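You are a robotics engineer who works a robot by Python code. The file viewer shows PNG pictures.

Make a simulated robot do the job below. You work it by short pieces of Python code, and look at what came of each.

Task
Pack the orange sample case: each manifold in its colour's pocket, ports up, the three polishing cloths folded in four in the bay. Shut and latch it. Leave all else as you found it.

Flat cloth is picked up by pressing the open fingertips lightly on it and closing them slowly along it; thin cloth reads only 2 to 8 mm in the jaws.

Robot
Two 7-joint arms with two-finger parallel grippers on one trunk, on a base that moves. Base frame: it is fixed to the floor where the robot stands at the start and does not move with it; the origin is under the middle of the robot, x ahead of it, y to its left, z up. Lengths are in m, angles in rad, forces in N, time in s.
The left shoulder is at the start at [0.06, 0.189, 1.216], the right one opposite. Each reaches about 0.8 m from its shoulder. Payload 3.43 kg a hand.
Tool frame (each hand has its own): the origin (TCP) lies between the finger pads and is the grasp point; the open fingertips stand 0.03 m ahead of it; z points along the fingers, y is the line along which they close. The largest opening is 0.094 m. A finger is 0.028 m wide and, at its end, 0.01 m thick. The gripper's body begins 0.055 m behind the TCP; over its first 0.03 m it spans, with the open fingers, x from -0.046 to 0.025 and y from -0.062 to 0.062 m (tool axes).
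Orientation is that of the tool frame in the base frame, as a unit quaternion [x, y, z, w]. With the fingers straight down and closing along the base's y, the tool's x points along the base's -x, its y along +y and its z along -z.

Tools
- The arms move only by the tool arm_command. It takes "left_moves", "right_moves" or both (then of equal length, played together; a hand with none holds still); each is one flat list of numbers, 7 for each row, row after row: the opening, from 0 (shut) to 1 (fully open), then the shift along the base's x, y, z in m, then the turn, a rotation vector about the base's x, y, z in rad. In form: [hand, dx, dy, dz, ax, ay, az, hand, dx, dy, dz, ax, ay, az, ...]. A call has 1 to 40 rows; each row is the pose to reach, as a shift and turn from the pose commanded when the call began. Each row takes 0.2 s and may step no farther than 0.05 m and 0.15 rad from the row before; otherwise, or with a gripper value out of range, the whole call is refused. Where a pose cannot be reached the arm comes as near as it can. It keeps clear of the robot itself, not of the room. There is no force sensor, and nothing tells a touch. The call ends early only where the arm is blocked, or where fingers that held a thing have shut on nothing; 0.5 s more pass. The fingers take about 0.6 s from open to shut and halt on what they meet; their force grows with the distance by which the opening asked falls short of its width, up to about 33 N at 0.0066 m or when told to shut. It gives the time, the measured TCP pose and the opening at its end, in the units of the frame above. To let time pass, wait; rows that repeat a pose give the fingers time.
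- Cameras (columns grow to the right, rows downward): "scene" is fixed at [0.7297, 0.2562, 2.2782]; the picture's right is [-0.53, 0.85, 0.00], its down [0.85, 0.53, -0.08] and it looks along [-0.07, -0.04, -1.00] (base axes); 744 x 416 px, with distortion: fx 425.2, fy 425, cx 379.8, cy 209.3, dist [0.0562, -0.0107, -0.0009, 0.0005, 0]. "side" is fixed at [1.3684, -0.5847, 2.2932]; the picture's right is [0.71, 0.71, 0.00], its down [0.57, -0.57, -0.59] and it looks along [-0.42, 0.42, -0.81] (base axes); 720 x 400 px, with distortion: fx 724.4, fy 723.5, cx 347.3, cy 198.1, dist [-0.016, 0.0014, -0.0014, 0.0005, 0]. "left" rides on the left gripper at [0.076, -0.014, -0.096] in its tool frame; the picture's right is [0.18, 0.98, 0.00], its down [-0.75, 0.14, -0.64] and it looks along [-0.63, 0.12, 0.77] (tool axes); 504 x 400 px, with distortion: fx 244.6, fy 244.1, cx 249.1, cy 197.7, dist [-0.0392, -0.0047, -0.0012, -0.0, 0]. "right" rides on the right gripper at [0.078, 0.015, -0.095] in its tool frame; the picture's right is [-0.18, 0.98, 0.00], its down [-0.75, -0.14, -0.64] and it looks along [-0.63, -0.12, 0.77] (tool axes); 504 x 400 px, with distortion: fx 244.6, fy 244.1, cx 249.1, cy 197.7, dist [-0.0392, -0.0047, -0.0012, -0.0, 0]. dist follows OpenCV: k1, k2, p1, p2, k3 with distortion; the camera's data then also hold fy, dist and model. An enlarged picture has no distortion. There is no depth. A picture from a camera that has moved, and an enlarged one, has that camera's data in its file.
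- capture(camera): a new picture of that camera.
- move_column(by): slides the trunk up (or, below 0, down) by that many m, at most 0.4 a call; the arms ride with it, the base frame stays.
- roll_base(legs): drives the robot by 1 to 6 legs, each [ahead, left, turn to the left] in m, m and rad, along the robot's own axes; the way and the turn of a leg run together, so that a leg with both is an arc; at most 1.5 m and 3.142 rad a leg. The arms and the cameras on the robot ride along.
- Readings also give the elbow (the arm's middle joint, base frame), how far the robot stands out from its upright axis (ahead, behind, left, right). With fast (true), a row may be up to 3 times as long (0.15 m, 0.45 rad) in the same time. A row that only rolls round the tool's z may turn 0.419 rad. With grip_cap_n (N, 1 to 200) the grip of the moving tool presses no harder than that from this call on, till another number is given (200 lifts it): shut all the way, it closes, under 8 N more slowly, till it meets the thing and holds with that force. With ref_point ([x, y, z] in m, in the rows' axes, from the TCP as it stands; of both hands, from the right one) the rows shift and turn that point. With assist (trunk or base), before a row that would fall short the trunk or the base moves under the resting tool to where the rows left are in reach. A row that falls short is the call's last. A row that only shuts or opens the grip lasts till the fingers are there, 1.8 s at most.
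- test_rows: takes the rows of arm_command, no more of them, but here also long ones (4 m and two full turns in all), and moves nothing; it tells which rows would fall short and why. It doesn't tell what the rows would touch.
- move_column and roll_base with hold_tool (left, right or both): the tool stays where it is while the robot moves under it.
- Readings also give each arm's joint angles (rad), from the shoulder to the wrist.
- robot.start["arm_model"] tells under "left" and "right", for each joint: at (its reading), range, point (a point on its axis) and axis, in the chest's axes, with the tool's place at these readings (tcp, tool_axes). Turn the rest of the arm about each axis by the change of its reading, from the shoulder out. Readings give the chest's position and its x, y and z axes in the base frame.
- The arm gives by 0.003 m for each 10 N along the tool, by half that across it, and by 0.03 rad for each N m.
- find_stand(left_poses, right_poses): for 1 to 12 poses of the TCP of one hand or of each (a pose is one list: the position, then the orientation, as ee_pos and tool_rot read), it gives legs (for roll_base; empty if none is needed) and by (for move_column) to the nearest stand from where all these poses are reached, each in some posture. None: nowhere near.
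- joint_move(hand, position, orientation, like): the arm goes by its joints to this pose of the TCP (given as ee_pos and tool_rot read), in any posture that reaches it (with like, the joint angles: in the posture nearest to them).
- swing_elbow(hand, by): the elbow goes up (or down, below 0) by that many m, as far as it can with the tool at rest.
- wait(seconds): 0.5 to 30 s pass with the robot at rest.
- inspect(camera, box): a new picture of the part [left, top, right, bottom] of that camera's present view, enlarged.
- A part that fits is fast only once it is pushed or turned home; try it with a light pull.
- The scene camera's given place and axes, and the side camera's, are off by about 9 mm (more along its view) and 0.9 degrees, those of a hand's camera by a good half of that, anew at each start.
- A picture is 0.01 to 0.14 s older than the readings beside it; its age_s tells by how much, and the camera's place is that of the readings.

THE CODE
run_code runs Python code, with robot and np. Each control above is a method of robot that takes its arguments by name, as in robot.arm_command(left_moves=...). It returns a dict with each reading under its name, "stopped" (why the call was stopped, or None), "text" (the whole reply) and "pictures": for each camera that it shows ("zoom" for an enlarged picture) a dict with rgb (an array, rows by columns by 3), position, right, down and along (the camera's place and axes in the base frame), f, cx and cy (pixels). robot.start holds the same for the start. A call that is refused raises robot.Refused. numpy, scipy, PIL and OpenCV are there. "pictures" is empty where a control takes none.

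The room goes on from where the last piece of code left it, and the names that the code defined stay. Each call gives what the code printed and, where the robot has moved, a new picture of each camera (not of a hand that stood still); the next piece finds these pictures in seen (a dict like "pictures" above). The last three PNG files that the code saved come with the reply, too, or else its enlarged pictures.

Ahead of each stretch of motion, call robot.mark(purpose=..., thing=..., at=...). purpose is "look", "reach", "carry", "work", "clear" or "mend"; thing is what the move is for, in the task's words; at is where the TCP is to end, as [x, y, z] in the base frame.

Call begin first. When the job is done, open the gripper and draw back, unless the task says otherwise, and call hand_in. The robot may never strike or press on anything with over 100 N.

Request:
begin()

```text
The code runs in /workdir/runs/start0.
time_s: 0.0
left_ee_pos: [0.4668, 0.3437, 1.0096]
left_tool_rot: [0.004, 1.0, 0.0, 0.003]
left_finger_gap: 0.094
left_joint angles: [0.365, 0.616, 0.33, 1.546, 0.003, 0.644, -0.374]
left_elbow: [0.2851, 0.2749, 1.4099]
right_ee_pos: [0.3454, -0.0711, 1.0402]
right_tool_rot: [0.001, 1.0, 0.003, 0.003]
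right_finger_gap: 0.094
right_joint angles: [-0.389, 0.234, 0.408, 2.065, 0.003, 0.426, 0.387]
right_elbow: [0.2078, -0.1281, 1.477]
trunk travel left (down, up): [-0.788, 0.202]
robot x, y, heading: [0.0002, 0.0023, -0.001]
stands out: [0.52, 0.23, 0.41, 0.27]
chest position: [0.0019, 0.0011, 1.2154]
chest axes: [[1.0, 0.0, -0.0016], [0.0, 1.0, -0.0008], [0.0016, 0.0008, 1.0]]
at 0 s; pictures: scene, right, left, side
```

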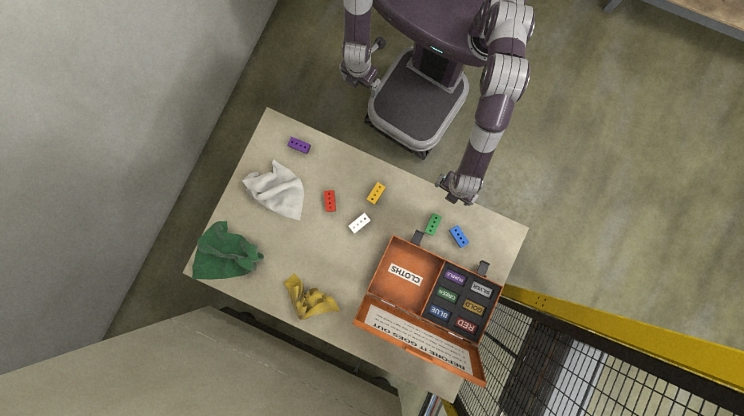

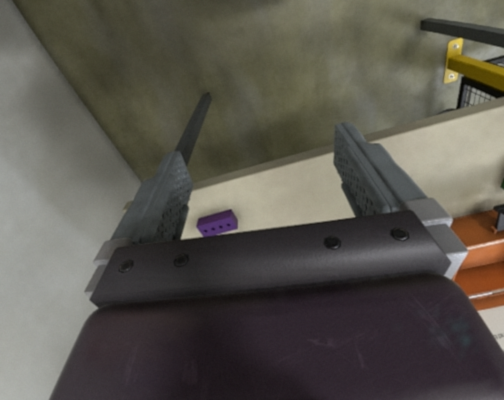

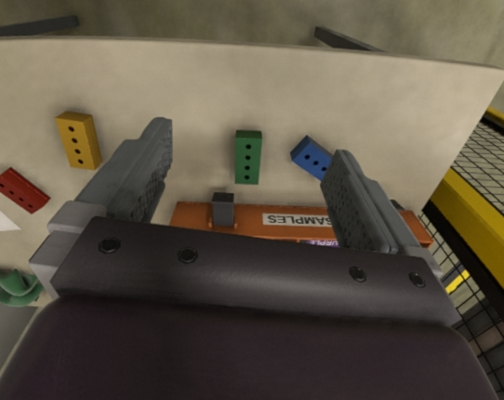

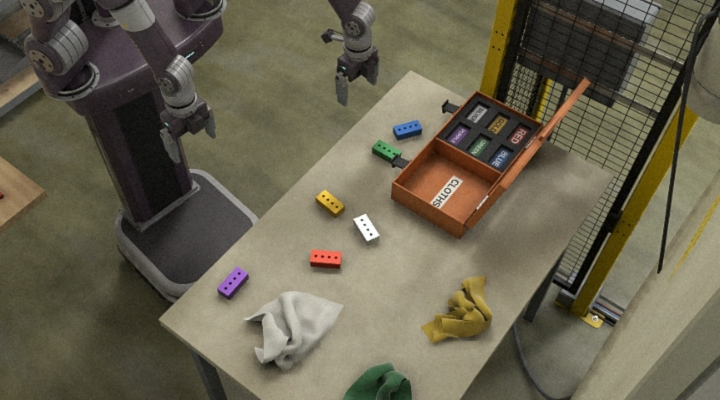

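```python
import numpy as np, cv2, json
from PIL import Image
print(robot.start.keys())
print(robot.start['arm_model'])
for k,v in robot.start['pictures'].items():
    print(k,{a:b for a,b in v.items() if a!='rgb'})
r=robot.inspect(camera='scene',box=[340,220,520,400])
Image.fromarray(r['pictures']['zoom']['rgb']).rotate(180).save('a.png')
print({a:b for a,b in r['pictures']['zoom'].items() if a!='rgb'}, r['pictures']['zoom']['rgb'].shape)
r=robot.inspect(camera='side',box=[370,60,610,250])
Image.fromarray(r['pictures']['zoom']['rgb']).save('b.png')
r=robot.inspect(camera='scene',box=[170,120,400,340])
Image.fromarray(r['pictures']['zoom']['rgb']).save('c.png')
```

```text
dict_keys(['stopped', 'text', 'time_s', 'left_ee_pos', 'left_tool_rot', 'left_finger_gap', 'left_joint angles', 'left_elbow', 'right_ee_pos', 'right_tool_rot', 'right_finger_gap', 'right_joint angles', 'right_elbow', 'trunk travel left (down, up)', 'robot x, y, heading', 'stands out', 'chest position', 'chest axes', 'pictures', 'arm_model'])
{'left': {'at': [0.36408, 0.61645, 0.32934, 1.54584, 0.00349, 0.64385, -0.37367], 'range': [[-2.25147, 2.25147], [-0.31416, 2.70526], [-0.45379, 1.65806], [0.03491, 2.56563], [-2.86234, 2.86234], [-2.00713, 0.95993], [-3.00197, 3.00197]], 'point': [[0.0582, 0.1879, -0.0993], [0.0581, 0.1878, 0.0007], [0.1436, 0.2204, 0.1304], [0.2828, 0.2734, 0.1954], [0.3576, 0.3019, 0.1476], [0.4619, 0.3417, 0.0014], [0.4624, 0.3418, -0.0686]], 'axis': [[-0.0016, -0.0008, 1.0], [-0.356, 0.9345, 0.0002], [-0.356, 0.9345, 0.0002], [-0.356, 0.9345, 0.0002], [-0.5668, -0.2161, 0.795], [-0.3587, 0.9335, -0.002], [-0.0081, -0.001, 1.0]], 'slides': [False, False, False, False, False, False, False], 'tcp': [0.4635, 0.3419, -0.2036], 'tool_axes': [[-0.9999, 0.0069, -0.0081], [0.0069, 1.0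, 0.0011], [0.0081, 0.001, -1.0]]}, 'right': {'at': [-0.38973, 0.23318, 0.40893, 2.0642, 0.00419, 0.42534, 0.38746], 'range': [[-2.25147, 2.25147], [-0.31416, 2.70526], [-0.45379, 1.65806], [0.03491, 2.56563], [-2.86234, 2.86234], [-2.00713, 0.95993], [-3.00197, 3.00197]], 'point': [[0.0582, -0.1897, -0.0997], [0.0581, -0.1898, 0.0003], [0.0917, -0.176, 0.1549], [0.2052, -0.1294, 0.2615], [0.2682, -0.1035, 0.1977], [0.3401, -0.0739, 0.0311], [0.3408, -0.0735, -0.0389]], 'axis': [[0.0016, 0.0008, -1.0], [-0.38, 0.925, 0.0001], [-0.38, 0.925, 0.0001], [-0.38, 0.925, 0.0001], [0.3913, 0.1609, -0.9061], [-0.3766, 0.9264, 0.0019], [0.01, 0.0061, -0.9999]], 'slides': [False, False, False, False, False, False, False], 'tcp': [0.3422, -0.0727, -0.1739], 'tool_axes': [[-0.9999, 0.0014, -0.01], [0.0013, 1.0, 0.0061], [0.01, 0.0061, -0.9999]]}}
scene {'position': array([0.7297, 0.2562, 2.2782]), 'right': array([-0.5295,  0.8483,  0.    ]), 'down': array([ 0.8458,  0.528 , -0.077 ]), 'along': array([-0.0653, -0.0408, -0.997 ]), 'f': 425.2, 'cx': 379.8, 'cy': 209.3, 'fy': 425.0, 'dist': array([ 0.0562, -0.0107, -0.0009,  0.0005,  0.    ]), 'model': 'radial', 'age_s': 0.069}
right {'position': array([ 0.2673, -0.0569,  1.1353]), 'right': array([0.1847, 0.9827, 0.0073]), 'down': array([ 0.7486, -0.1454,  0.6469]), 'along': array([ 0.6368, -0.114 , -0.7625]), 'f': 244.6, 'cx': 249.1, 'cy': 197.7, 'fy': 244.1, 'dist': array([-0.0392, -0.0047, -0.0012, -0.    ,  0.    ]), 'model': 'radial', 'age_s': 0.026}
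left {'position': array([0.3893, 0.3304, 1.105 ]), 'right': array([-1.778e-01,  9.841e-01, -2.000e-04]), 'down': array([0.7509, 0.1357, 0.6463]), 'along': array([ 0.6361,  0.1148, -0.763 ]), 'f': 244.6, 'cx': 249.1, 'cy': 197.7, 'fy': 244.1, 'dist': array([-0.0392, -0.0047, -0.0012, -0.    ,  0.    ]), 'model': 'radial', 'age_s': 0.033}
side {'position': array([ 1.3684, -0.5847,  2.2932]), 'right': array([0.7056, 0.7086, 0.    ]), 'down': array([ 0.5713, -0.569 , -0.5915]), 'along': array([-0.4191,  0.4174, -0.8063]), 'f': 724.4, 'cx': 347.3, 'cy': 198.1, 'fy': 723.5, 'dist': array([-0.016 ,  0.0014, -0.0014,  0.0005,  0.    ]), 'model': 'radial', 'age_s': 0.058}
{'position': array([0.7297, 0.2562, 2.2782]), 'right': array([-0.5295,  0.8483,  0.    ]), 'down': array([ 0.8458,  0.528 , -0.077 ]), 'along': array([-0.0653, -0.0408, -0.997 ]), 'f': 994.4, 'cx': 255.5, 'cy': -25.0, 'age_s': 0.069} (417, 744, 3)
at 0 s; pictures: a.png, b.png, c.png
```

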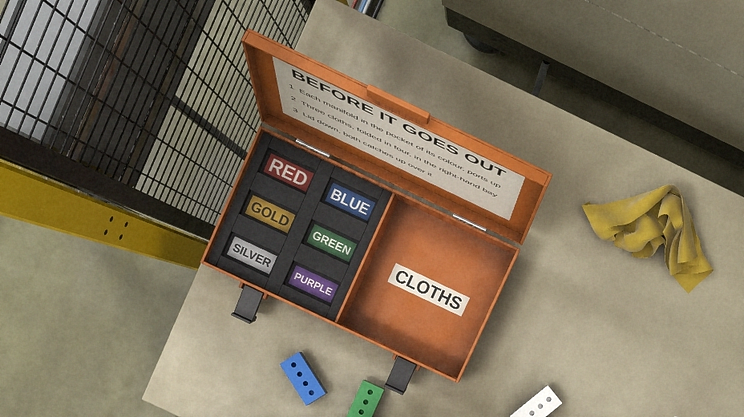

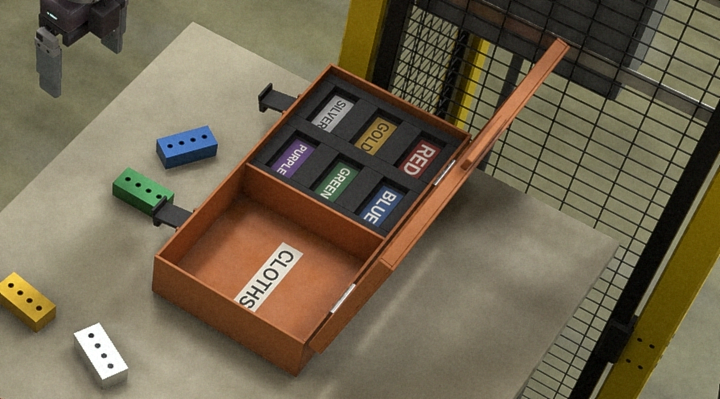

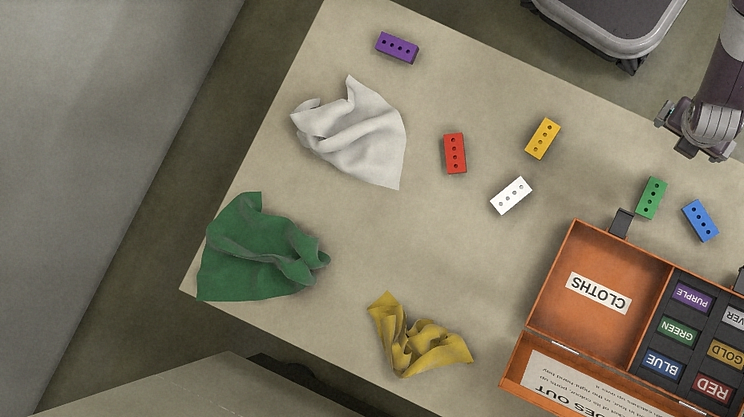

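```python
def zoom(cam,box,name=None):
    r=robot.inspect(camera=cam,box=box); z=r['pictures']['zoom']
    if name: Image.fromarray(z['rgb']).save(name)
    return z
Z={}
Z['sc_case']=zoom('scene',[385,235,515,335],'a.png')
Z['sd_case']=zoom('side',[375,85,555,245],'b.png')
Z['sc_lid']=zoom('scene',[345,290,495,390])
Image.fromarray(Z['sc_lid']['rgb']).rotate(180+27,expand=True,resample=Image.BICUBIC).save('c.png')
for k,z in Z.items(): print(k,z['f'],z['cx'],z['cy'],z['rgb'].shape)
```

```text
sc_case 1779.3 79.9 -107.2 (417, 744, 3)
sd_case 1801.3 66.9 281.5 (399, 720, 3)
sc_lid 1792.2 203.9 -338.6 (417, 744, 3)
at 0 s; pictures: a.png, b.png, c.png
```

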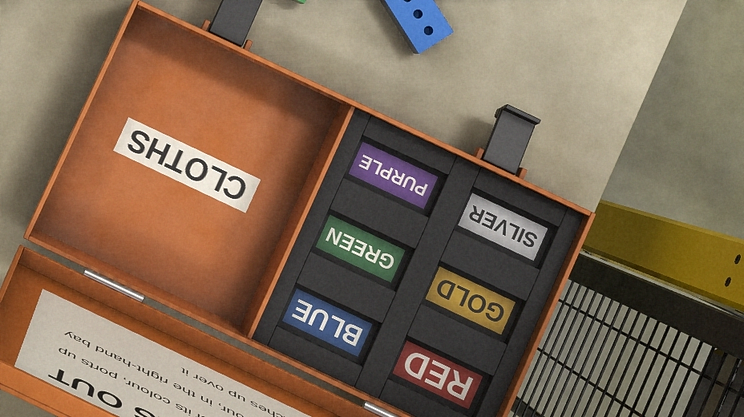

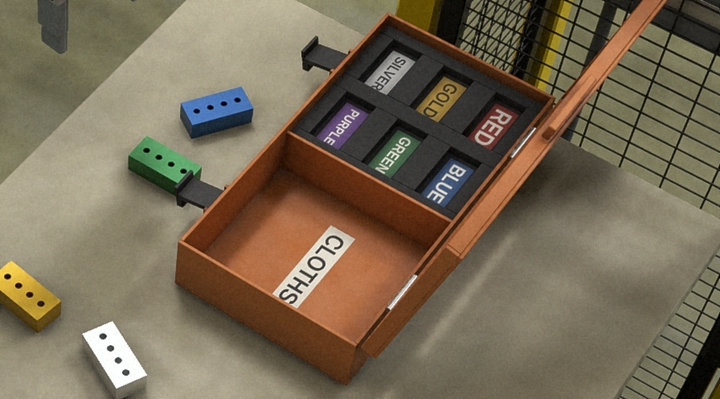

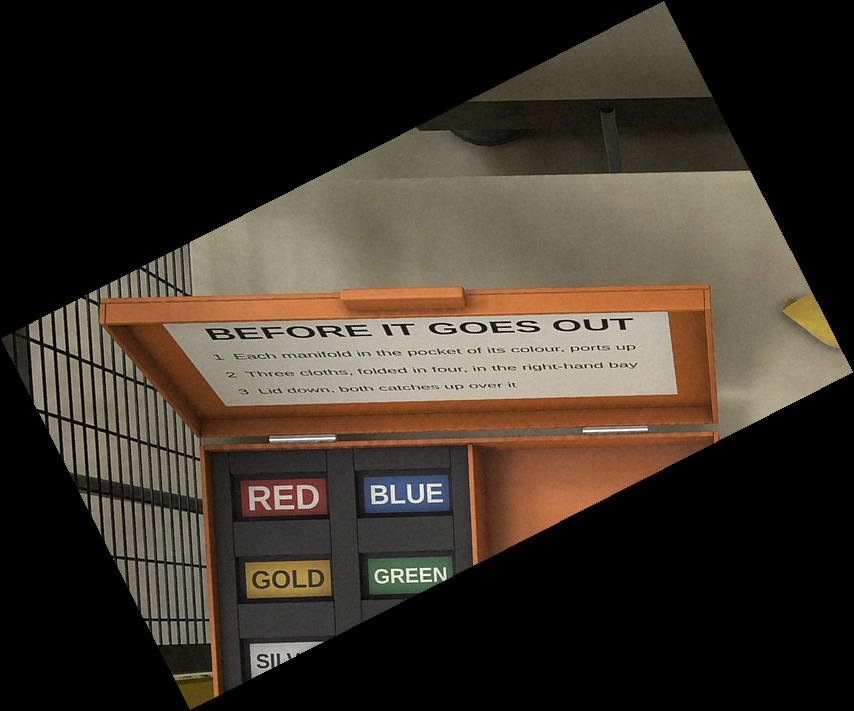

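```python
from scipy.spatial.transform import Rotation as Rot
from scipy.optimize import least_squares
def Kof(c):
    return np.array([[c['f'],0,c['cx']],[0,c.get('fy',c['f']),c['cy']],[0,0,1.]])
def Rof(c):
    R=np.array([c['right'],c['down'],c['along']],float)
    U,_,Vt=np.linalg.svd(R); return U@Vt
def distof(c):
    d=c.get('dist',None); return np.zeros(5) if d is None else np.array(d,float)
def ray(c,u,v):
    p=cv2.undistortPoints(np.array([[[u,v]]],float),Kof(c),distof(c))[0,0]
    d=Rof(c).T@np.array([p[0],p[1],1.]); return np.array(c['position'],float),d/np.linalg.norm(d)
def onz(c,u,v,z):
    o,d=ray(c,u,v); return o+d*(z-o[2])/d[2]
def proj(c,P):
    P=np.atleast_2d(np.array(P,float)); Q=(P-np.array(c['position']))@Rof(c).T
    x=Q[:,0]/Q[:,2]; y=Q[:,1]/Q[:,2]; k1,k2,p1,p2,k3=distof(c); r2=x*x+y*y
    s=1+k1*r2+k2*r2**2+k3*r2**3
    xd=x*s+2*p1*x*y+p2*(r2+2*x*x); yd=y*s+p1*(r2+2*y*y)+2*p2*x*y
    K=Kof(c); return np.stack([K[0,0]*xd+K[0,2],K[1,1]*yd+K[1,2]],1)
def tri(*obs):
    A=np.zeros((3,3));b=np.zeros(3);rs=[]
    for c,u,v in obs:
        o,d=ray(c,u,v); M=np.eye(3)-np.outer(d,d); A+=M;b+=M@o; rs.append((o,M))
    p=np.linalg.solve(A,b); return p,[round(float(np.linalg.norm(M@(p-o))),4) for o,M in rs]
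np.set_printoptions(precision=4,suppress=True,linewidth=160)
S0=robot.start['pictures']
a,b=Z['sc_case'],Z['sd_case']
print('rim FR',tri((b,179,241),(a,136,-2)))
print('rim FL',tri((b,389,14),(a,594,213)))
print('rim BR',tri((b,356,347),(a,25,236)))
print('div F',tri((b,290,132),(a,352,107)))
print('table corner',tri((S0['side'],160,321),(S0['scene'],267,107)))
print('table corner2',tri((S0['side'],410,71),(S0['scene'],529,228)))
Z['sc_m']=zoom('scene',[310,170,480,255],'a.png')
Z['sd_m']=zoom('side',[200,110,440,310],'b.png')
Z['l_m']=zoom('left',[0,60,380,270],'c.png')
```

```text
rim FR (array([0.6773, 0.2747, 0.8658]), [0.0093, 0.0093])
rim FL (array([0.6296, 0.665 , 0.8738]), [0.0107, 0.0107])
rim BR (array([0.8828, 0.3001, 0.8667]), [0.0077, 0.0077])
div F (array([0.6597, 0.4646, 0.8634]), [0.0096, 0.0096])
table corner (array([ 0.5269, -0.3511,  0.7687]), [0.0071, 0.0071])
table corner2 (array([0.4027, 0.6585, 0.7956]), [0.0151, 0.0151])
at 0 s; pictures: a.png, b.png, c.png
```

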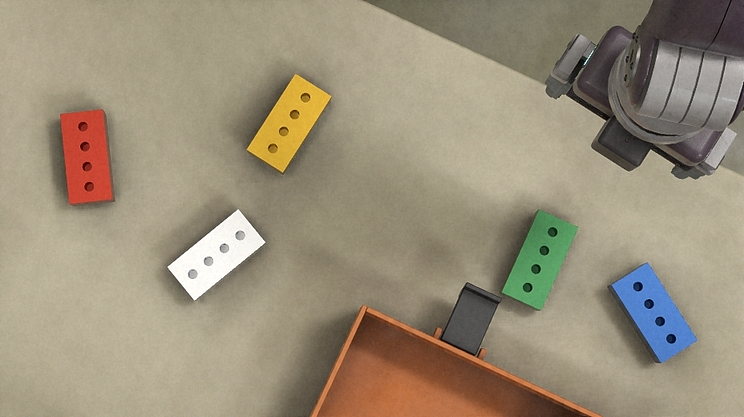

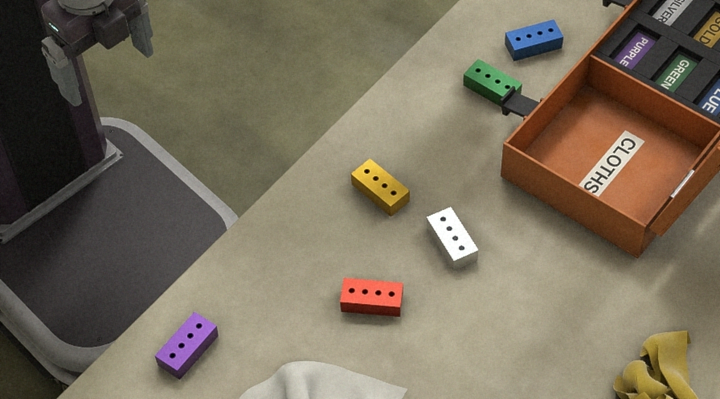

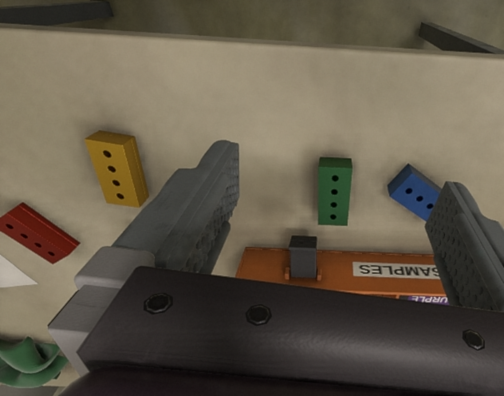

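```python
rough={'purple':(299,144),'red':(329,201),'gold':(376,193),'silver':(359,223),'green':(433,224),'blue':(459,236)}
def zoom_at(cam,P,half=None,c0=None,name=None):
    c=c0 or S0[cam]; u,v=proj(c,P)[0]; H,W=c['rgb'].shape[:2]
    hw=W/12 if half is None else half; hh=hw*H/W
    u=min(max(u,hw),W-hw); v=min(max(v,hh),H-hh)
    return zoom(cam,[float(u-hw),float(v-hh),float(u+hw),float(v+hh)],name)
ZM={}
tiles=[]
for n,(u,v) in rough.items():
    P=onz(S0['scene'],u,v,0.81)
    row=[]
    for cam in ['scene','side']:
        z=zoom_at(cam,P); ZM[n,cam]=z
        uu,vv=proj(z,P)[0]
        im=np.pad(z['rgb'],((200,200),(200,200),(0,0)))
        u0,v0=int(uu)-150,int(vv)-150
        row.append(im[v0+200:v0+500,u0+200:u0+500]); z['off']=(u0,v0)
    tiles.append(np.vstack(row))
Image.fromarray(np.hstack(tiles)).save('a.png')
```

```text
at 0 s; pictures: a.png
```

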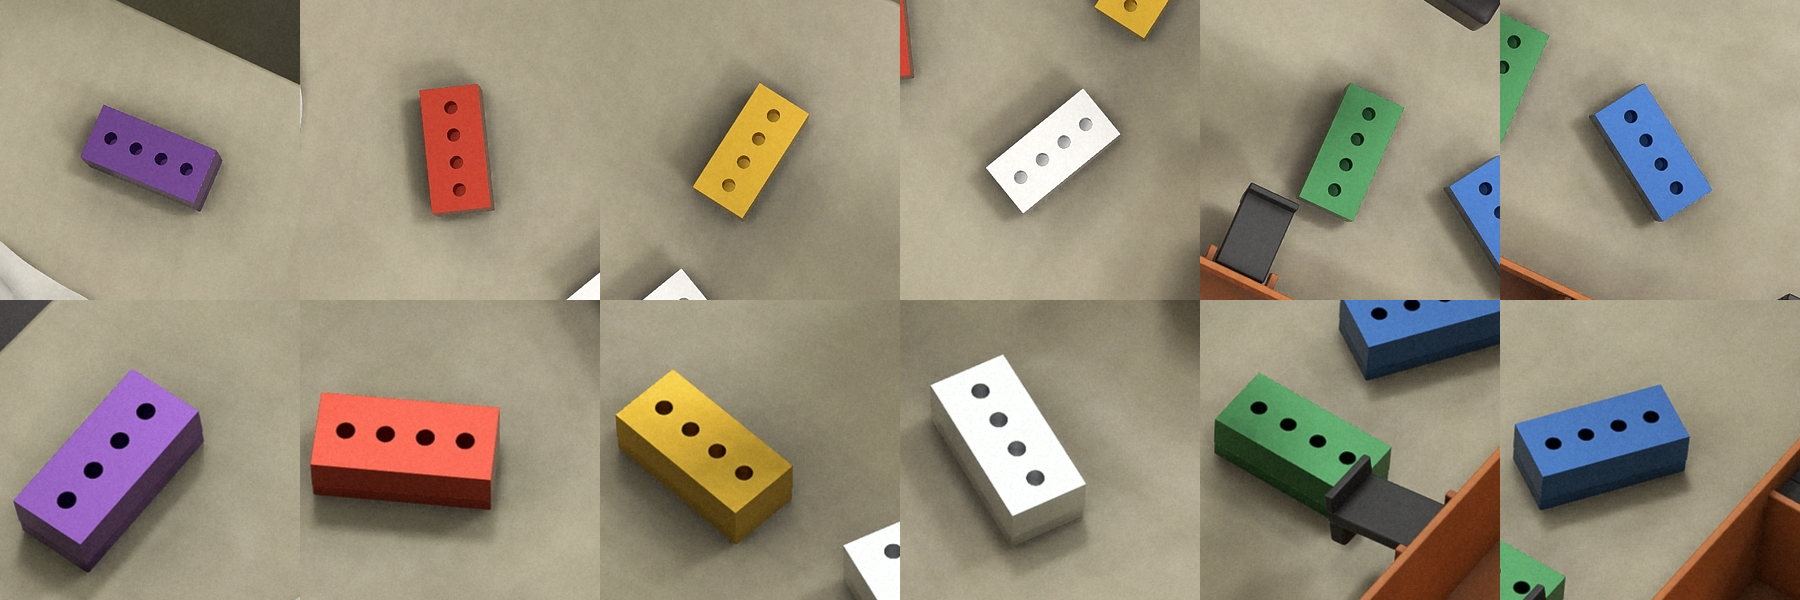

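```python
Z['l1']=zoom('left',[200,110,350,229])
Z['l2']=zoom('left',[0,100,150,219])
Z['r1']=zoom('right',[175,185,259,252])
Image.fromarray(np.hstack([Z[k]['rgb'][:396,:500] for k in ['l1','l2','r1']])).save('a.png')
Z['sd_gl']=zoom('side',[300,20,420,110])
Z['sd_gr']=zoom('side',[130,80,250,170])
Image.fromarray(np.vstack([Z[k]['rgb'][:399,:720] for k in ['sd_gl','sd_gr']])).save('b.png')
Z['sc_gl']=zoom('scene',[400,150,524,219])
Z['sc_gr']=zoom('scene',[300,35,424,104])
Image.fromarray(np.vstack([Z[k]['rgb'][:410,:744] for k in ['sc_gl','sc_gr']])).save('c.png')
for k in ['l1','l2','r1','sd_gl','sd_gr','sc_gl','sc_gr']: print(k,Z[k]['rgb'].shape)
```

```text
l1 (396, 504, 3)
l2 (396, 504, 3)
r1 (396, 504, 3)
sd_gl (399, 720, 3)
sd_gr (399, 720, 3)
sc_gl (417, 744, 3)
sc_gr (417, 744, 3)
at 0 s; pictures: a.png, b.png, c.png
```

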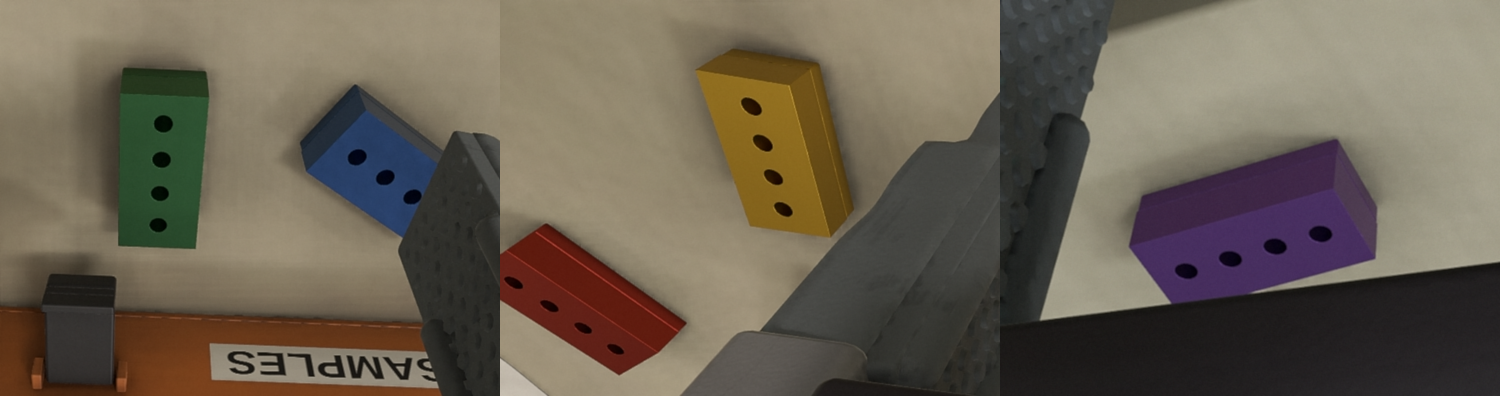

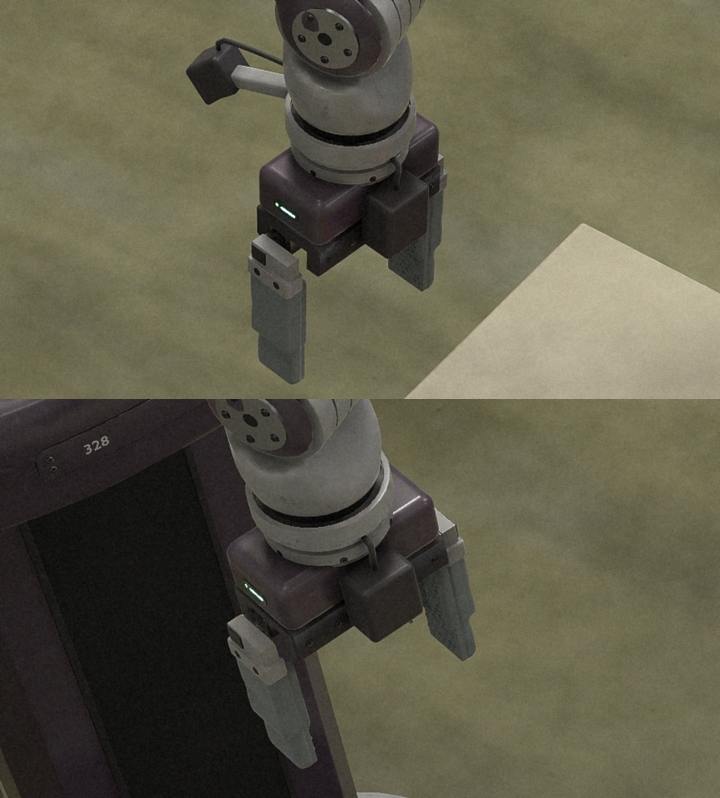

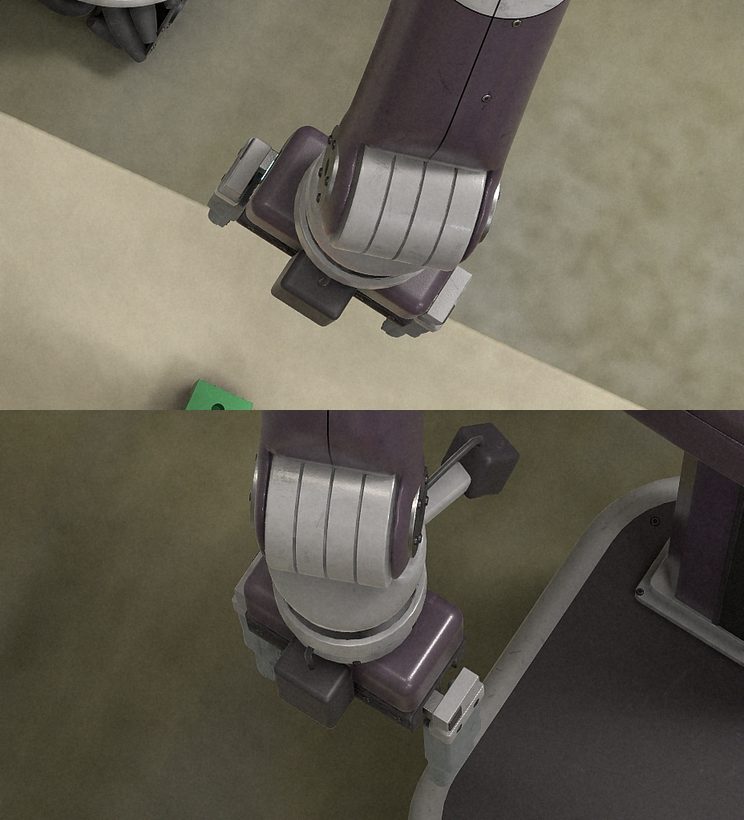

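```python
names=['purple','red','gold','silver','green','blue']
sc={'purple':[(110,138),(136,149),(161,159),(186,169)],'red':[(450,107),(453,134),(456,162),(459,189)],'gold':[(773,116),(758,139),(743,162),(728,185)],'silver':[(1085,124),(1064,142),(1042,159),(1020,177)],'green':[(1368,114),(1357,139),(1346,164),(1334,190)],'blue':[(1630,116),(1646,140),(1661,164),(1676,187)]}
sd={'purple':[(66,500),(93,470),(119,440),(145,411)],'red':[(345,430),(385,434),(425,437),(465,441)],'gold':[(663,407),(690,429),(717,451),(744,473)],'silver':[(980,390),(998,419),(1017,448),(1035,477)],'green':[(1259,407),(1288,424),(1318,441),(1347,458)],'blue':[(1553,443),(1586,434),(1618,425),(1651,417)]}
def refine(z,u,v,r):
    g=z['rgb'].astype(float).sum(2); u0,v0=int(round(u)),int(round(v))
    w=g[v0-r:v0+r+1,u0-r:u0+r+1]
    if w.shape!=(2*r+1,2*r+1): return u,v
    bg=np.median(np.r_[w[0],w[-1],w[:,0],w[:,-1]])
    m=(w<bg-0.25*(bg-w.min())).astype(np.uint8)
    n,lab=cv2.connectedComponents(m); l=lab[r,r]
    if l==0: return u,v
    ys,xs=np.nonzero(lab==l); uu,vv=xs.mean()+u0-r,ys.mean()+v0-r
    return (uu,vv) if np.hypot(uu-u,vv-v)<2 else (u,v)
OBS=[] # (cam name, cam dict, name, idx, u, v)
for i,n in enumerate(names):
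    for k in range(4):
        z=ZM[n,'scene']; u,v=sc[n][k]; OBS.append(('scene',z,n,k,*refine(z,u-300*i+z['off'][0],v+z['off'][1],10)))
        z=ZM[n,'side']; u,v=sd[n][k]; OBS.append(('side',z,n,k,*refine(z,u-300*i+z['off'][0],v-300+z['off'][1],14)))
for n,zk,cam,pts,ox in [('green','l1','left',[(163,123),(161,160),(160,193),(158,225)],0),('blue','l1','left',[(357,157),(385,177),(412,197)],0),('gold','l2','left',[(751,106),(762,143),(773,177),(783,209)],500),('red','l2','left',[(513,283),(549,306),(583,328),(616,349)],500),('purple','r1','right',[(1186,271),(1230,259),(1275,246),(1320,234)],1000)]:
    for k,(u,v) in enumerate(pts): OBS.append((cam,Z[zk],n,k,*refine(Z[zk],u-ox,v,15)))
CAMS=['scene','side','left','right']
def corr(c,p):
    # p: shift (camera axes), rotvec (camera axes)
    R=Rof(c); d=dict(c); d['position']=np.array(c['position'])+R.T@p[:3]
    R2=Rot.from_rotvec(p[3:]).as_matrix()@R; d['right'],d['down'],d['along']=R2; return d
def toolpt(r,h,p):
    return np.array(r[h+'_ee_pos'])+Rot.from_quat(r[h+'_tool_rot']).apply(p)
TIPS=[('side',Z['sd_gl'],toolpt(robot.start,'left',[0,-0.052,0.03]),(284,377)),('side',Z['sd_gr'],toolpt(robot.start,'right',[0,-0.052,0.03]),(301,762-399)),('side',Z['sd_gr'],toolpt(robot.start,'right',[0,0.052,0.03]),(461,652-399)),('side',Z['sd_gl'],toolpt(robot.start,'left',[0,0.052,0.03]),(415,282))]
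def unpack(x):
    cp={c:x[6*i:6*i+6] for i,c in enumerate(CAMS)}; zh,s=x[24:26]; mp={n:x[26+3*i:29+3*i] for i,n in enumerate(names)}; return cp,zh,s,mp
def res(x):
    cp,zh,s,mp=unpack(x); r=[]
    for cam,z,n,k,u,v in OBS:
        m=mp[n]; P=[m[0]+(k-1.5)*s*np.cos(m[2]),m[1]+(k-1.5)*s*np.sin(m[2]),zh]
        r+=list((proj(corr(z,cp[cam]),P)[0]-[u,v])/0.7)
    for cam,z,P,uv in TIPS: r+=list((proj(corr(z,cp[cam]),P)[0]-uv)/8)
    for c in CAMS:
        st,sr=(0.006,0.01) if c in('scene','side') else (0.004,0.007)
        r+=list(cp[c][:3]/np.array([st,st,st*1.5]))+list(cp[c][3:]/sr)
    return np.array(r)
x0=np.zeros(44); x0[24]=0.81;x0[25]=0.016
for i,n in enumerate(names):
    o=[q for q in OBS if q[0]=='scene' and q[2]==n]; A=onz(o[0][1],*o[0][4:],0.81);B=onz(o[3][1],*o[3][4:],0.81)
    x0[26+3*i:29+3*i]=[*(A+B)[:2]/2,np.arctan2(*(B-A)[1::-1])]
sol=least_squares(res,x0,x_scale=0.01); cp,zh,s,mp=unpack(sol.x)
print(cp,zh,s); print(mp); print(np.std(sol.fun), sol.fun[-32:])
cov=np.linalg.inv(sol.jac.T@sol.jac); print(np.sqrt(np.diag(cov))[24:])
```

```text
{'scene': array([-0.0015, -0.0039, -0.0058, -0.0135,  0.0032,  0.013 ]), 'side': array([-0.0031, -0.0051,  0.0047,  0.001 ,  0.0002, -0.0034]), 'left': array([-0.0002,  0.0018, -0.0006, -0.0039, -0.0047,  0.0058]), 'right': array([-0.0032, -0.0029, -0.0081, -0.0025,  0.0072,  0.0002])} 0.8265262449638073 0.01594023669470283
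{'purple': array([ 0.5804, -0.1814,  1.7538]), 'red': array([0.6862, 0.0171, 0.6854]), 'gold': array([0.5774, 0.137 , 0.0028]), 'silver': array([ 0.6956,  0.1453, -0.3141]), 'green': array([0.5619, 0.3605, 0.1379]), 'blue': array([0.5487, 0.4575, 1.1274])}
0.31104667387529694 [-0.3524 -0.6113 -0.4586 -0.2749 -0.6912 -0.1072 -0.5429 -0.3564 -0.2582 -0.6505 -0.6495 -1.3504  0.3151  1.3023 -0.5092 -0.8467  0.5267  0.1046  0.0234
 -0.3407 -0.0619  0.4411 -0.0944 -0.5532 -0.6726  0.8323 -0.8089 -0.7225 -1.3519 -0.3593  1.03    0.0306]
[0.0032 0.0001 0.0024 0.0021 0.0065 0.0022 0.0021 0.0074 0.0022 0.002  0.0064 0.0022 0.0021 0.0075 0.0024 0.0024 0.0065 0.0025 0.0027 0.0076]
at 0 s; pictures: none, as the robot has not moved
```

```python
CP=dict(cp)
def zc(cam,box,name=None):
    z=zoom(cam,box,name); d=corr(z,CP[cam]); d['cam']=cam; return d
def full(cam):
    p=robot.capture(camera=cam)['pictures'][cam]; return corr(p,CP[cam])
def ortho(c,x0,x1,y0,y1,z,res=0.001,grid=0.05,name=None,frame=None):
    # picture: up = +x, left = +y
    xs=np.arange(x1,x0,-res); ys=np.arange(y1,y0,-res)
    X,Y=np.meshgrid(xs,ys,indexing='ij'); P=np.stack([X.ravel(),Y.ravel(),np.full(X.size,z)],1)
    if frame is not None:
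        o,th=frame; P=np.c_[o[0]+P[:,0]*np.cos(th)-P[:,1]*np.sin(th),o[1]+P[:,0]*np.sin(th)+P[:,1]*np.cos(th),P[:,2]]
    cs=c if isinstance(c,list) else [c]; im=np.zeros((*X.shape,3),np.uint8)
    for c in cs:
        uv=proj(c,P).astype(np.float32); H,W=c['rgb'].shape[:2]
        ok=((uv[:,0]>=1)&(uv[:,0]<W-2)&(uv[:,1]>=1)&(uv[:,1]<H-2)&((P-c['position'])@np.array(c['along'])>0)).reshape(X.shape)
        t=cv2.remap(np.ascontiguousarray(c['rgb']),uv[:,0].reshape(X.shape),uv[:,1].reshape(X.shape),cv2.INTER_CUBIC)
        im[ok]=t[ok]
    raw=im.copy()
    if grid:
        ov=im.copy()
        for x in np.arange(np.ceil(x0/grid)*grid,x1,grid):
            r=int(round((x1-x)/res)); cv2.line(ov,(0,r),(im.shape[1],r),(0,255,255),1)
        for y in np.arange(np.ceil(y0/grid)*grid,y1,grid):
            q=int(round((y1-y)/res)); cv2.line(ov,(q,0),(q,im.shape[0]),(0,255,255),1)
        im=cv2.addWeighted(ov,0.25,im,0.75,0)
        for x in np.arange(np.ceil(x0/grid)*grid,x1,grid):
            r=int(round((x1-x)/res)); cv2.putText(im,'%.2f'%x,(2,r-2),0,0.4,(255,255,0),1)
        for y in np.arange(np.ceil(y0/grid)*grid,y1,grid):
            q=int(round((y1-y)/res)); cv2.putText(im,'%.2f'%y,(q+2,12),0,0.4,(255,255,0),1)
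    if name: Image.fromarray(im).save(name)
    return im if grid else raw
def tilesof(cam,boxes): return [zc(cam,b) for b in boxes]
SCB=[[170,90,400,219],[170,200,400,329],[320,160,550,289],[320,280,550,409]]
T=[full('scene')]+tilesof('scene',SCB)
ortho(T,0.35,1.2,-0.4,0.8,0.80,name='a.png');
a=corr(Z['sc_case'],CP['scene']); b=corr(Z['sd_case'],CP['side'])
print('rim FR',tri((b,179,241),(a,136,-2)))
print('rim FL',tri((b,389,14),(a,594,213)))
print('rim BR',tri((b,356,347),(a,25,236)))
print('div F',tri((b,290,132),(a,352,107)))
s0=corr(S0['scene'],CP['scene']); s1=corr(S0['side'],CP['side'])
print('table corner',tri((s1,160,321),(s0,267,107)))
print('table corner2',tri((s1,410,71),(s0,529,228)))
Z['sc_p']=zc('scene',[415,255,515,335],'b.png'); Z['sd_p']=zc('side',[435,88,545,178],'c.png')
```

```text
rim FR (array([0.6681, 0.2642, 0.8731]), [0.0005, 0.0005])
rim FL (array([0.6163, 0.6576, 0.8709]), [0.0012, 0.0012])
rim BR (array([0.8725, 0.2916, 0.8698]), [0.0008, 0.0008])
div F (array([0.6486, 0.455 , 0.866 ]), [0.0013, 0.0013])
table corner (array([ 0.5262, -0.3585,  0.7957]), [0.0018, 0.0018])
table corner2 (array([0.3898, 0.6477, 0.7972]), [0.0011, 0.0011])
at 0 s; pictures: a.png, b.png, c.png
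```

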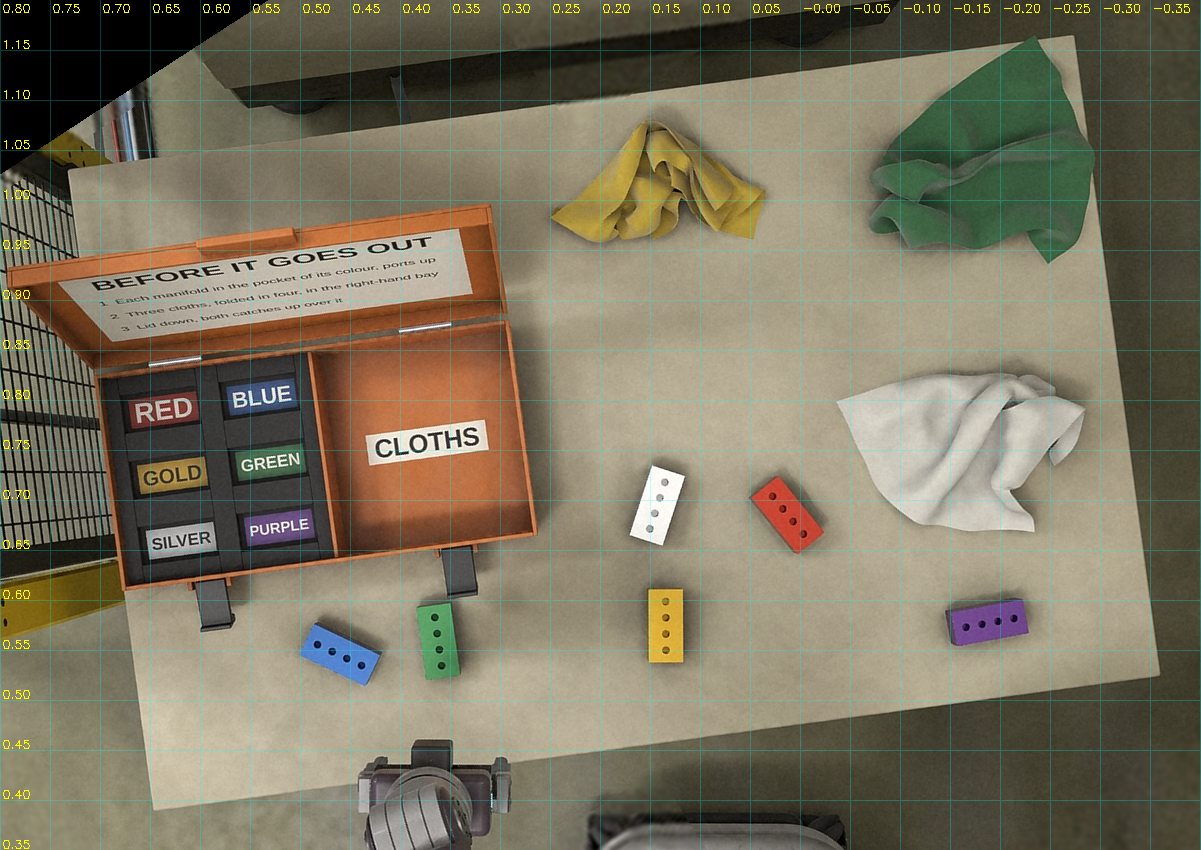

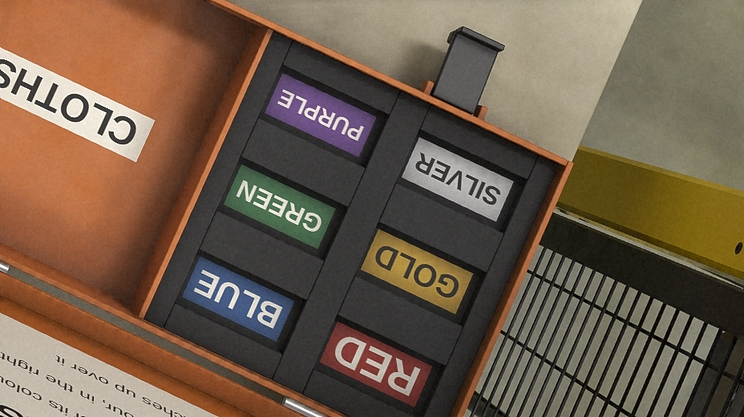

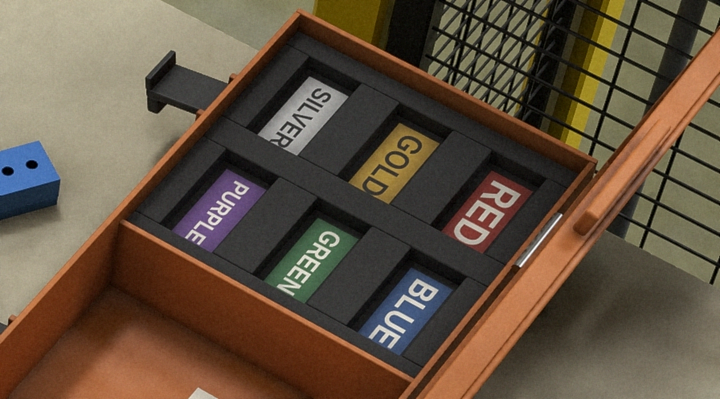

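```python
a,b=Z['sc_p'],Z['sd_p']
for n,o in {'silver lab FL':((a,515,182),(b,309,77)),'silver lab BL':((a,496,221),(b,349,97)),'gold lab FL':((a,474,273),(b,399,122)),'gold lab BL':((a,456,314),(b,439,142)),'red lab FL':((a,433,366),(b,492,171)),'purple lab FL':((a,377,118),(b,227,168)),'purple BL':((a,358,157),(b,266,189)),'green FL':((a,336,208),(b,318,217)),'blue FL':((a,294,300),(b,412,267))}.items():
    print(n,tri(*o))
CF=(np.array([0.6681,0.2642]),0.133)
i1=ortho(a,-0.03,0.23,0.17,0.42,0.86,res=0.0004,grid=0.02,frame=CF)
i2=ortho(b,-0.03,0.23,0.17,0.42,0.86,res=0.0004,grid=0.02,frame=CF)
def br(i,g=0.55): return (255*(i/255.)**g).astype(np.uint8)
Image.fromarray(br(np.hstack([i1,i2]))).save('a.png')
# manifold
a=corr(ZM['red','scene'],CP['scene']); b=corr(ZM['red','side'],CP['side'])
def T_(z,u,v,i,row): return (u-300*i+z['off'][0],v-300*row+z['off'][1])
c=[onz(b,*T_(b,u,v,1,1),0.8265) for u,v in [(322,393),(500,407),(492,480),(311,465)]]
print([np.linalg.norm(c[i]-c[(i+1)%4]) for i in range(4)])
for zz in [0.795,0.797,0.80,0.802,0.805]:
    print(zz,proj(b,[*c[2][:2],zz])-T_(b,490,510,1,1),proj(b,[*c[3][:2],zz])-T_(b,313,494,1,1))
```

```text
silver lab FL (array([0.6432, 0.6398, 0.8459]), [0.0005, 0.0005])
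silver lab BL (array([0.6713, 0.6425, 0.8471]), [0.0002, 0.0002])
gold lab FL (array([0.7064, 0.6473, 0.8477]), [0.0001, 0.0001])
gold lab BL (array([0.7343, 0.6507, 0.8487]), [0.0003, 0.0003])
red lab FL (array([0.77  , 0.6563, 0.8462]), [0.0, 0.0])
purple lab FL (array([0.6567, 0.544 , 0.8485]), [0.0003, 0.0003])
purple BL (array([0.6844, 0.5467, 0.8494]), [0.0001, 0.0001])
green FL (array([0.7194, 0.5523, 0.8478]), [0.0002, 0.0002])
blue FL (array([0.783 , 0.5603, 0.8482]), [0.0004, 0.0004])
[np.float64(0.07149458934839102), np.float64(0.0339452923273944), np.float64(0.07190146036658228), np.float64(0.03367727279174263)]
0.795 [[ 2.7855 10.7084]] [[ 1.4391 11.8286]]
0.797 [[2.7364 8.1594]] [[1.2237 9.2719]]
0.8 [[2.6624 4.3269]] [[0.8999 5.428 ]]
0.802 [[2.613  1.7659]] [[0.6836 2.8594]]
0.805 [[ 2.5387 -2.0846]] [[ 0.3583 -1.0025]]
at 0 s; pictures: a.png
```

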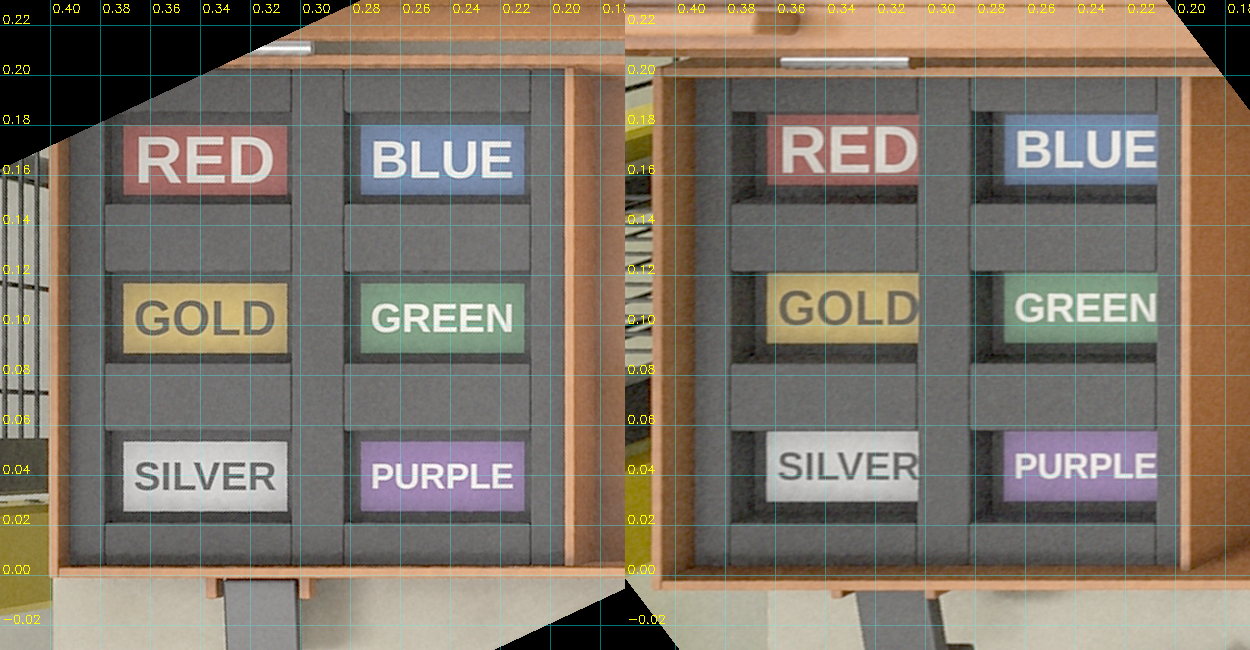

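```python
f0=full('scene'); f1=full('side')
i1=ortho(f0,-0.4,1.3,-0.8,1.2,0.0,res=0.003,grid=0.1)
i2=ortho(f0,-0.4,1.3,-0.8,1.2,1.15,res=0.003,grid=0.1)
Image.fromarray(np.hstack([i1,i2])).save('a.png')
z=zc('side',[0,0,400,400],'b.png')
z2=zc('scene',[320,0,560,170],'c.png')
```

```text
at 0 s; pictures: a.png, b.png, c.png
```

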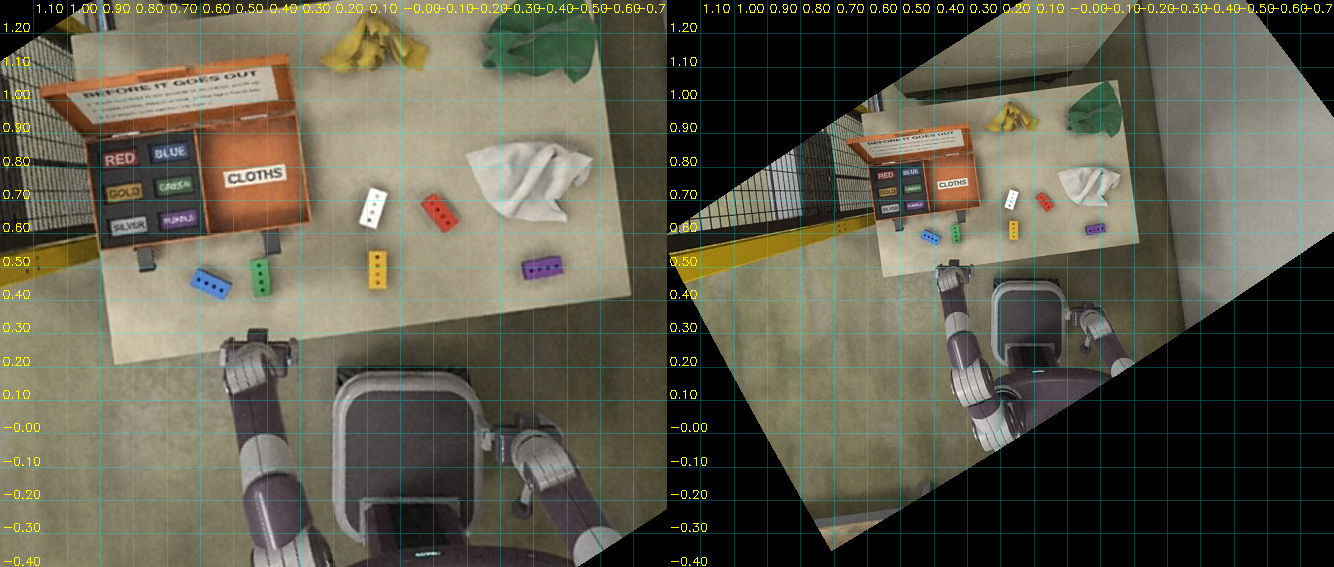

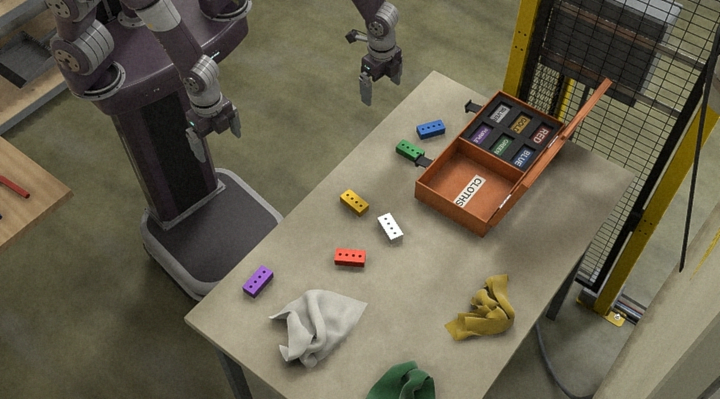

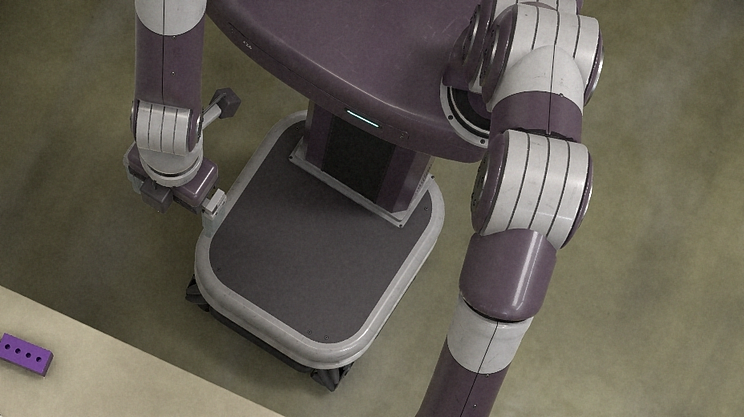

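```python
TH=0.133; O2=np.array([0.6681,0.2642])
def W(u,v,z): return np.array([O2[0]+u*np.cos(TH)-v*np.sin(TH),O2[1]+u*np.sin(TH)+v*np.cos(TH),z])
def UV(p):
    d=np.array(p[:2])-O2; return np.array([d[0]*np.cos(TH)+d[1]*np.sin(TH),-d[0]*np.sin(TH)+d[1]*np.cos(TH),p[2] if len(p)>2 else 0])
Z['sc_l1']=zc('scene',[335,280,459,349]); Z['sc_l2']=zc('scene',[410,325,534,394])
Image.fromarray(np.vstack([Z['sc_l1']['rgb'],Z['sc_l2']['rgb']])).save('a.png')
Z['sd_l1']=zc('side',[420,170,560,248]); Z['sd_l2']=zc('side',[490,70,630,148])
Image.fromarray(np.vstack([Z['sd_l1']['rgb'],Z['sd_l2']['rgb']])).save('b.png')
Z['sd_c1']=zc('side',[360,135,480,201]); Z['l_c']=zc('left',[170,170,270,249])
Image.fromarray(np.hstack([Z['sd_c1']['rgb'][:396],Z['l_c']['rgb'][:396]])).save('c.png')
# fence post
def plane(c,p,q):
    o,d1=ray(c,*p);_,d2=ray(c,*q); n=np.cross(d1,d2); return n/np.linalg.norm(n),o
n1,o1=plane(f0,(505,284),(744,345)); n2,o2=plane(f1,(481,90),(497,0))
for z in [0.6,0.9,1.2]:
    A=np.array([n1[:2],n2[:2]]); bb=np.array([n1@o1-n1[2]*z,n2@o2-n2[2]*z]); p=np.linalg.solve(A,bb); print(p,UV([*p,z]))
```

```text
[0.5763 0.7554] [-0.0259  0.4991  0.6   ]
[0.5772 0.7428] [-0.0266  0.4864  0.9   ]
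[0.5781 0.7301] [-0.0274  0.4737  1.2   ]
at 0 s; pictures: a.png, b.png, c.png
```

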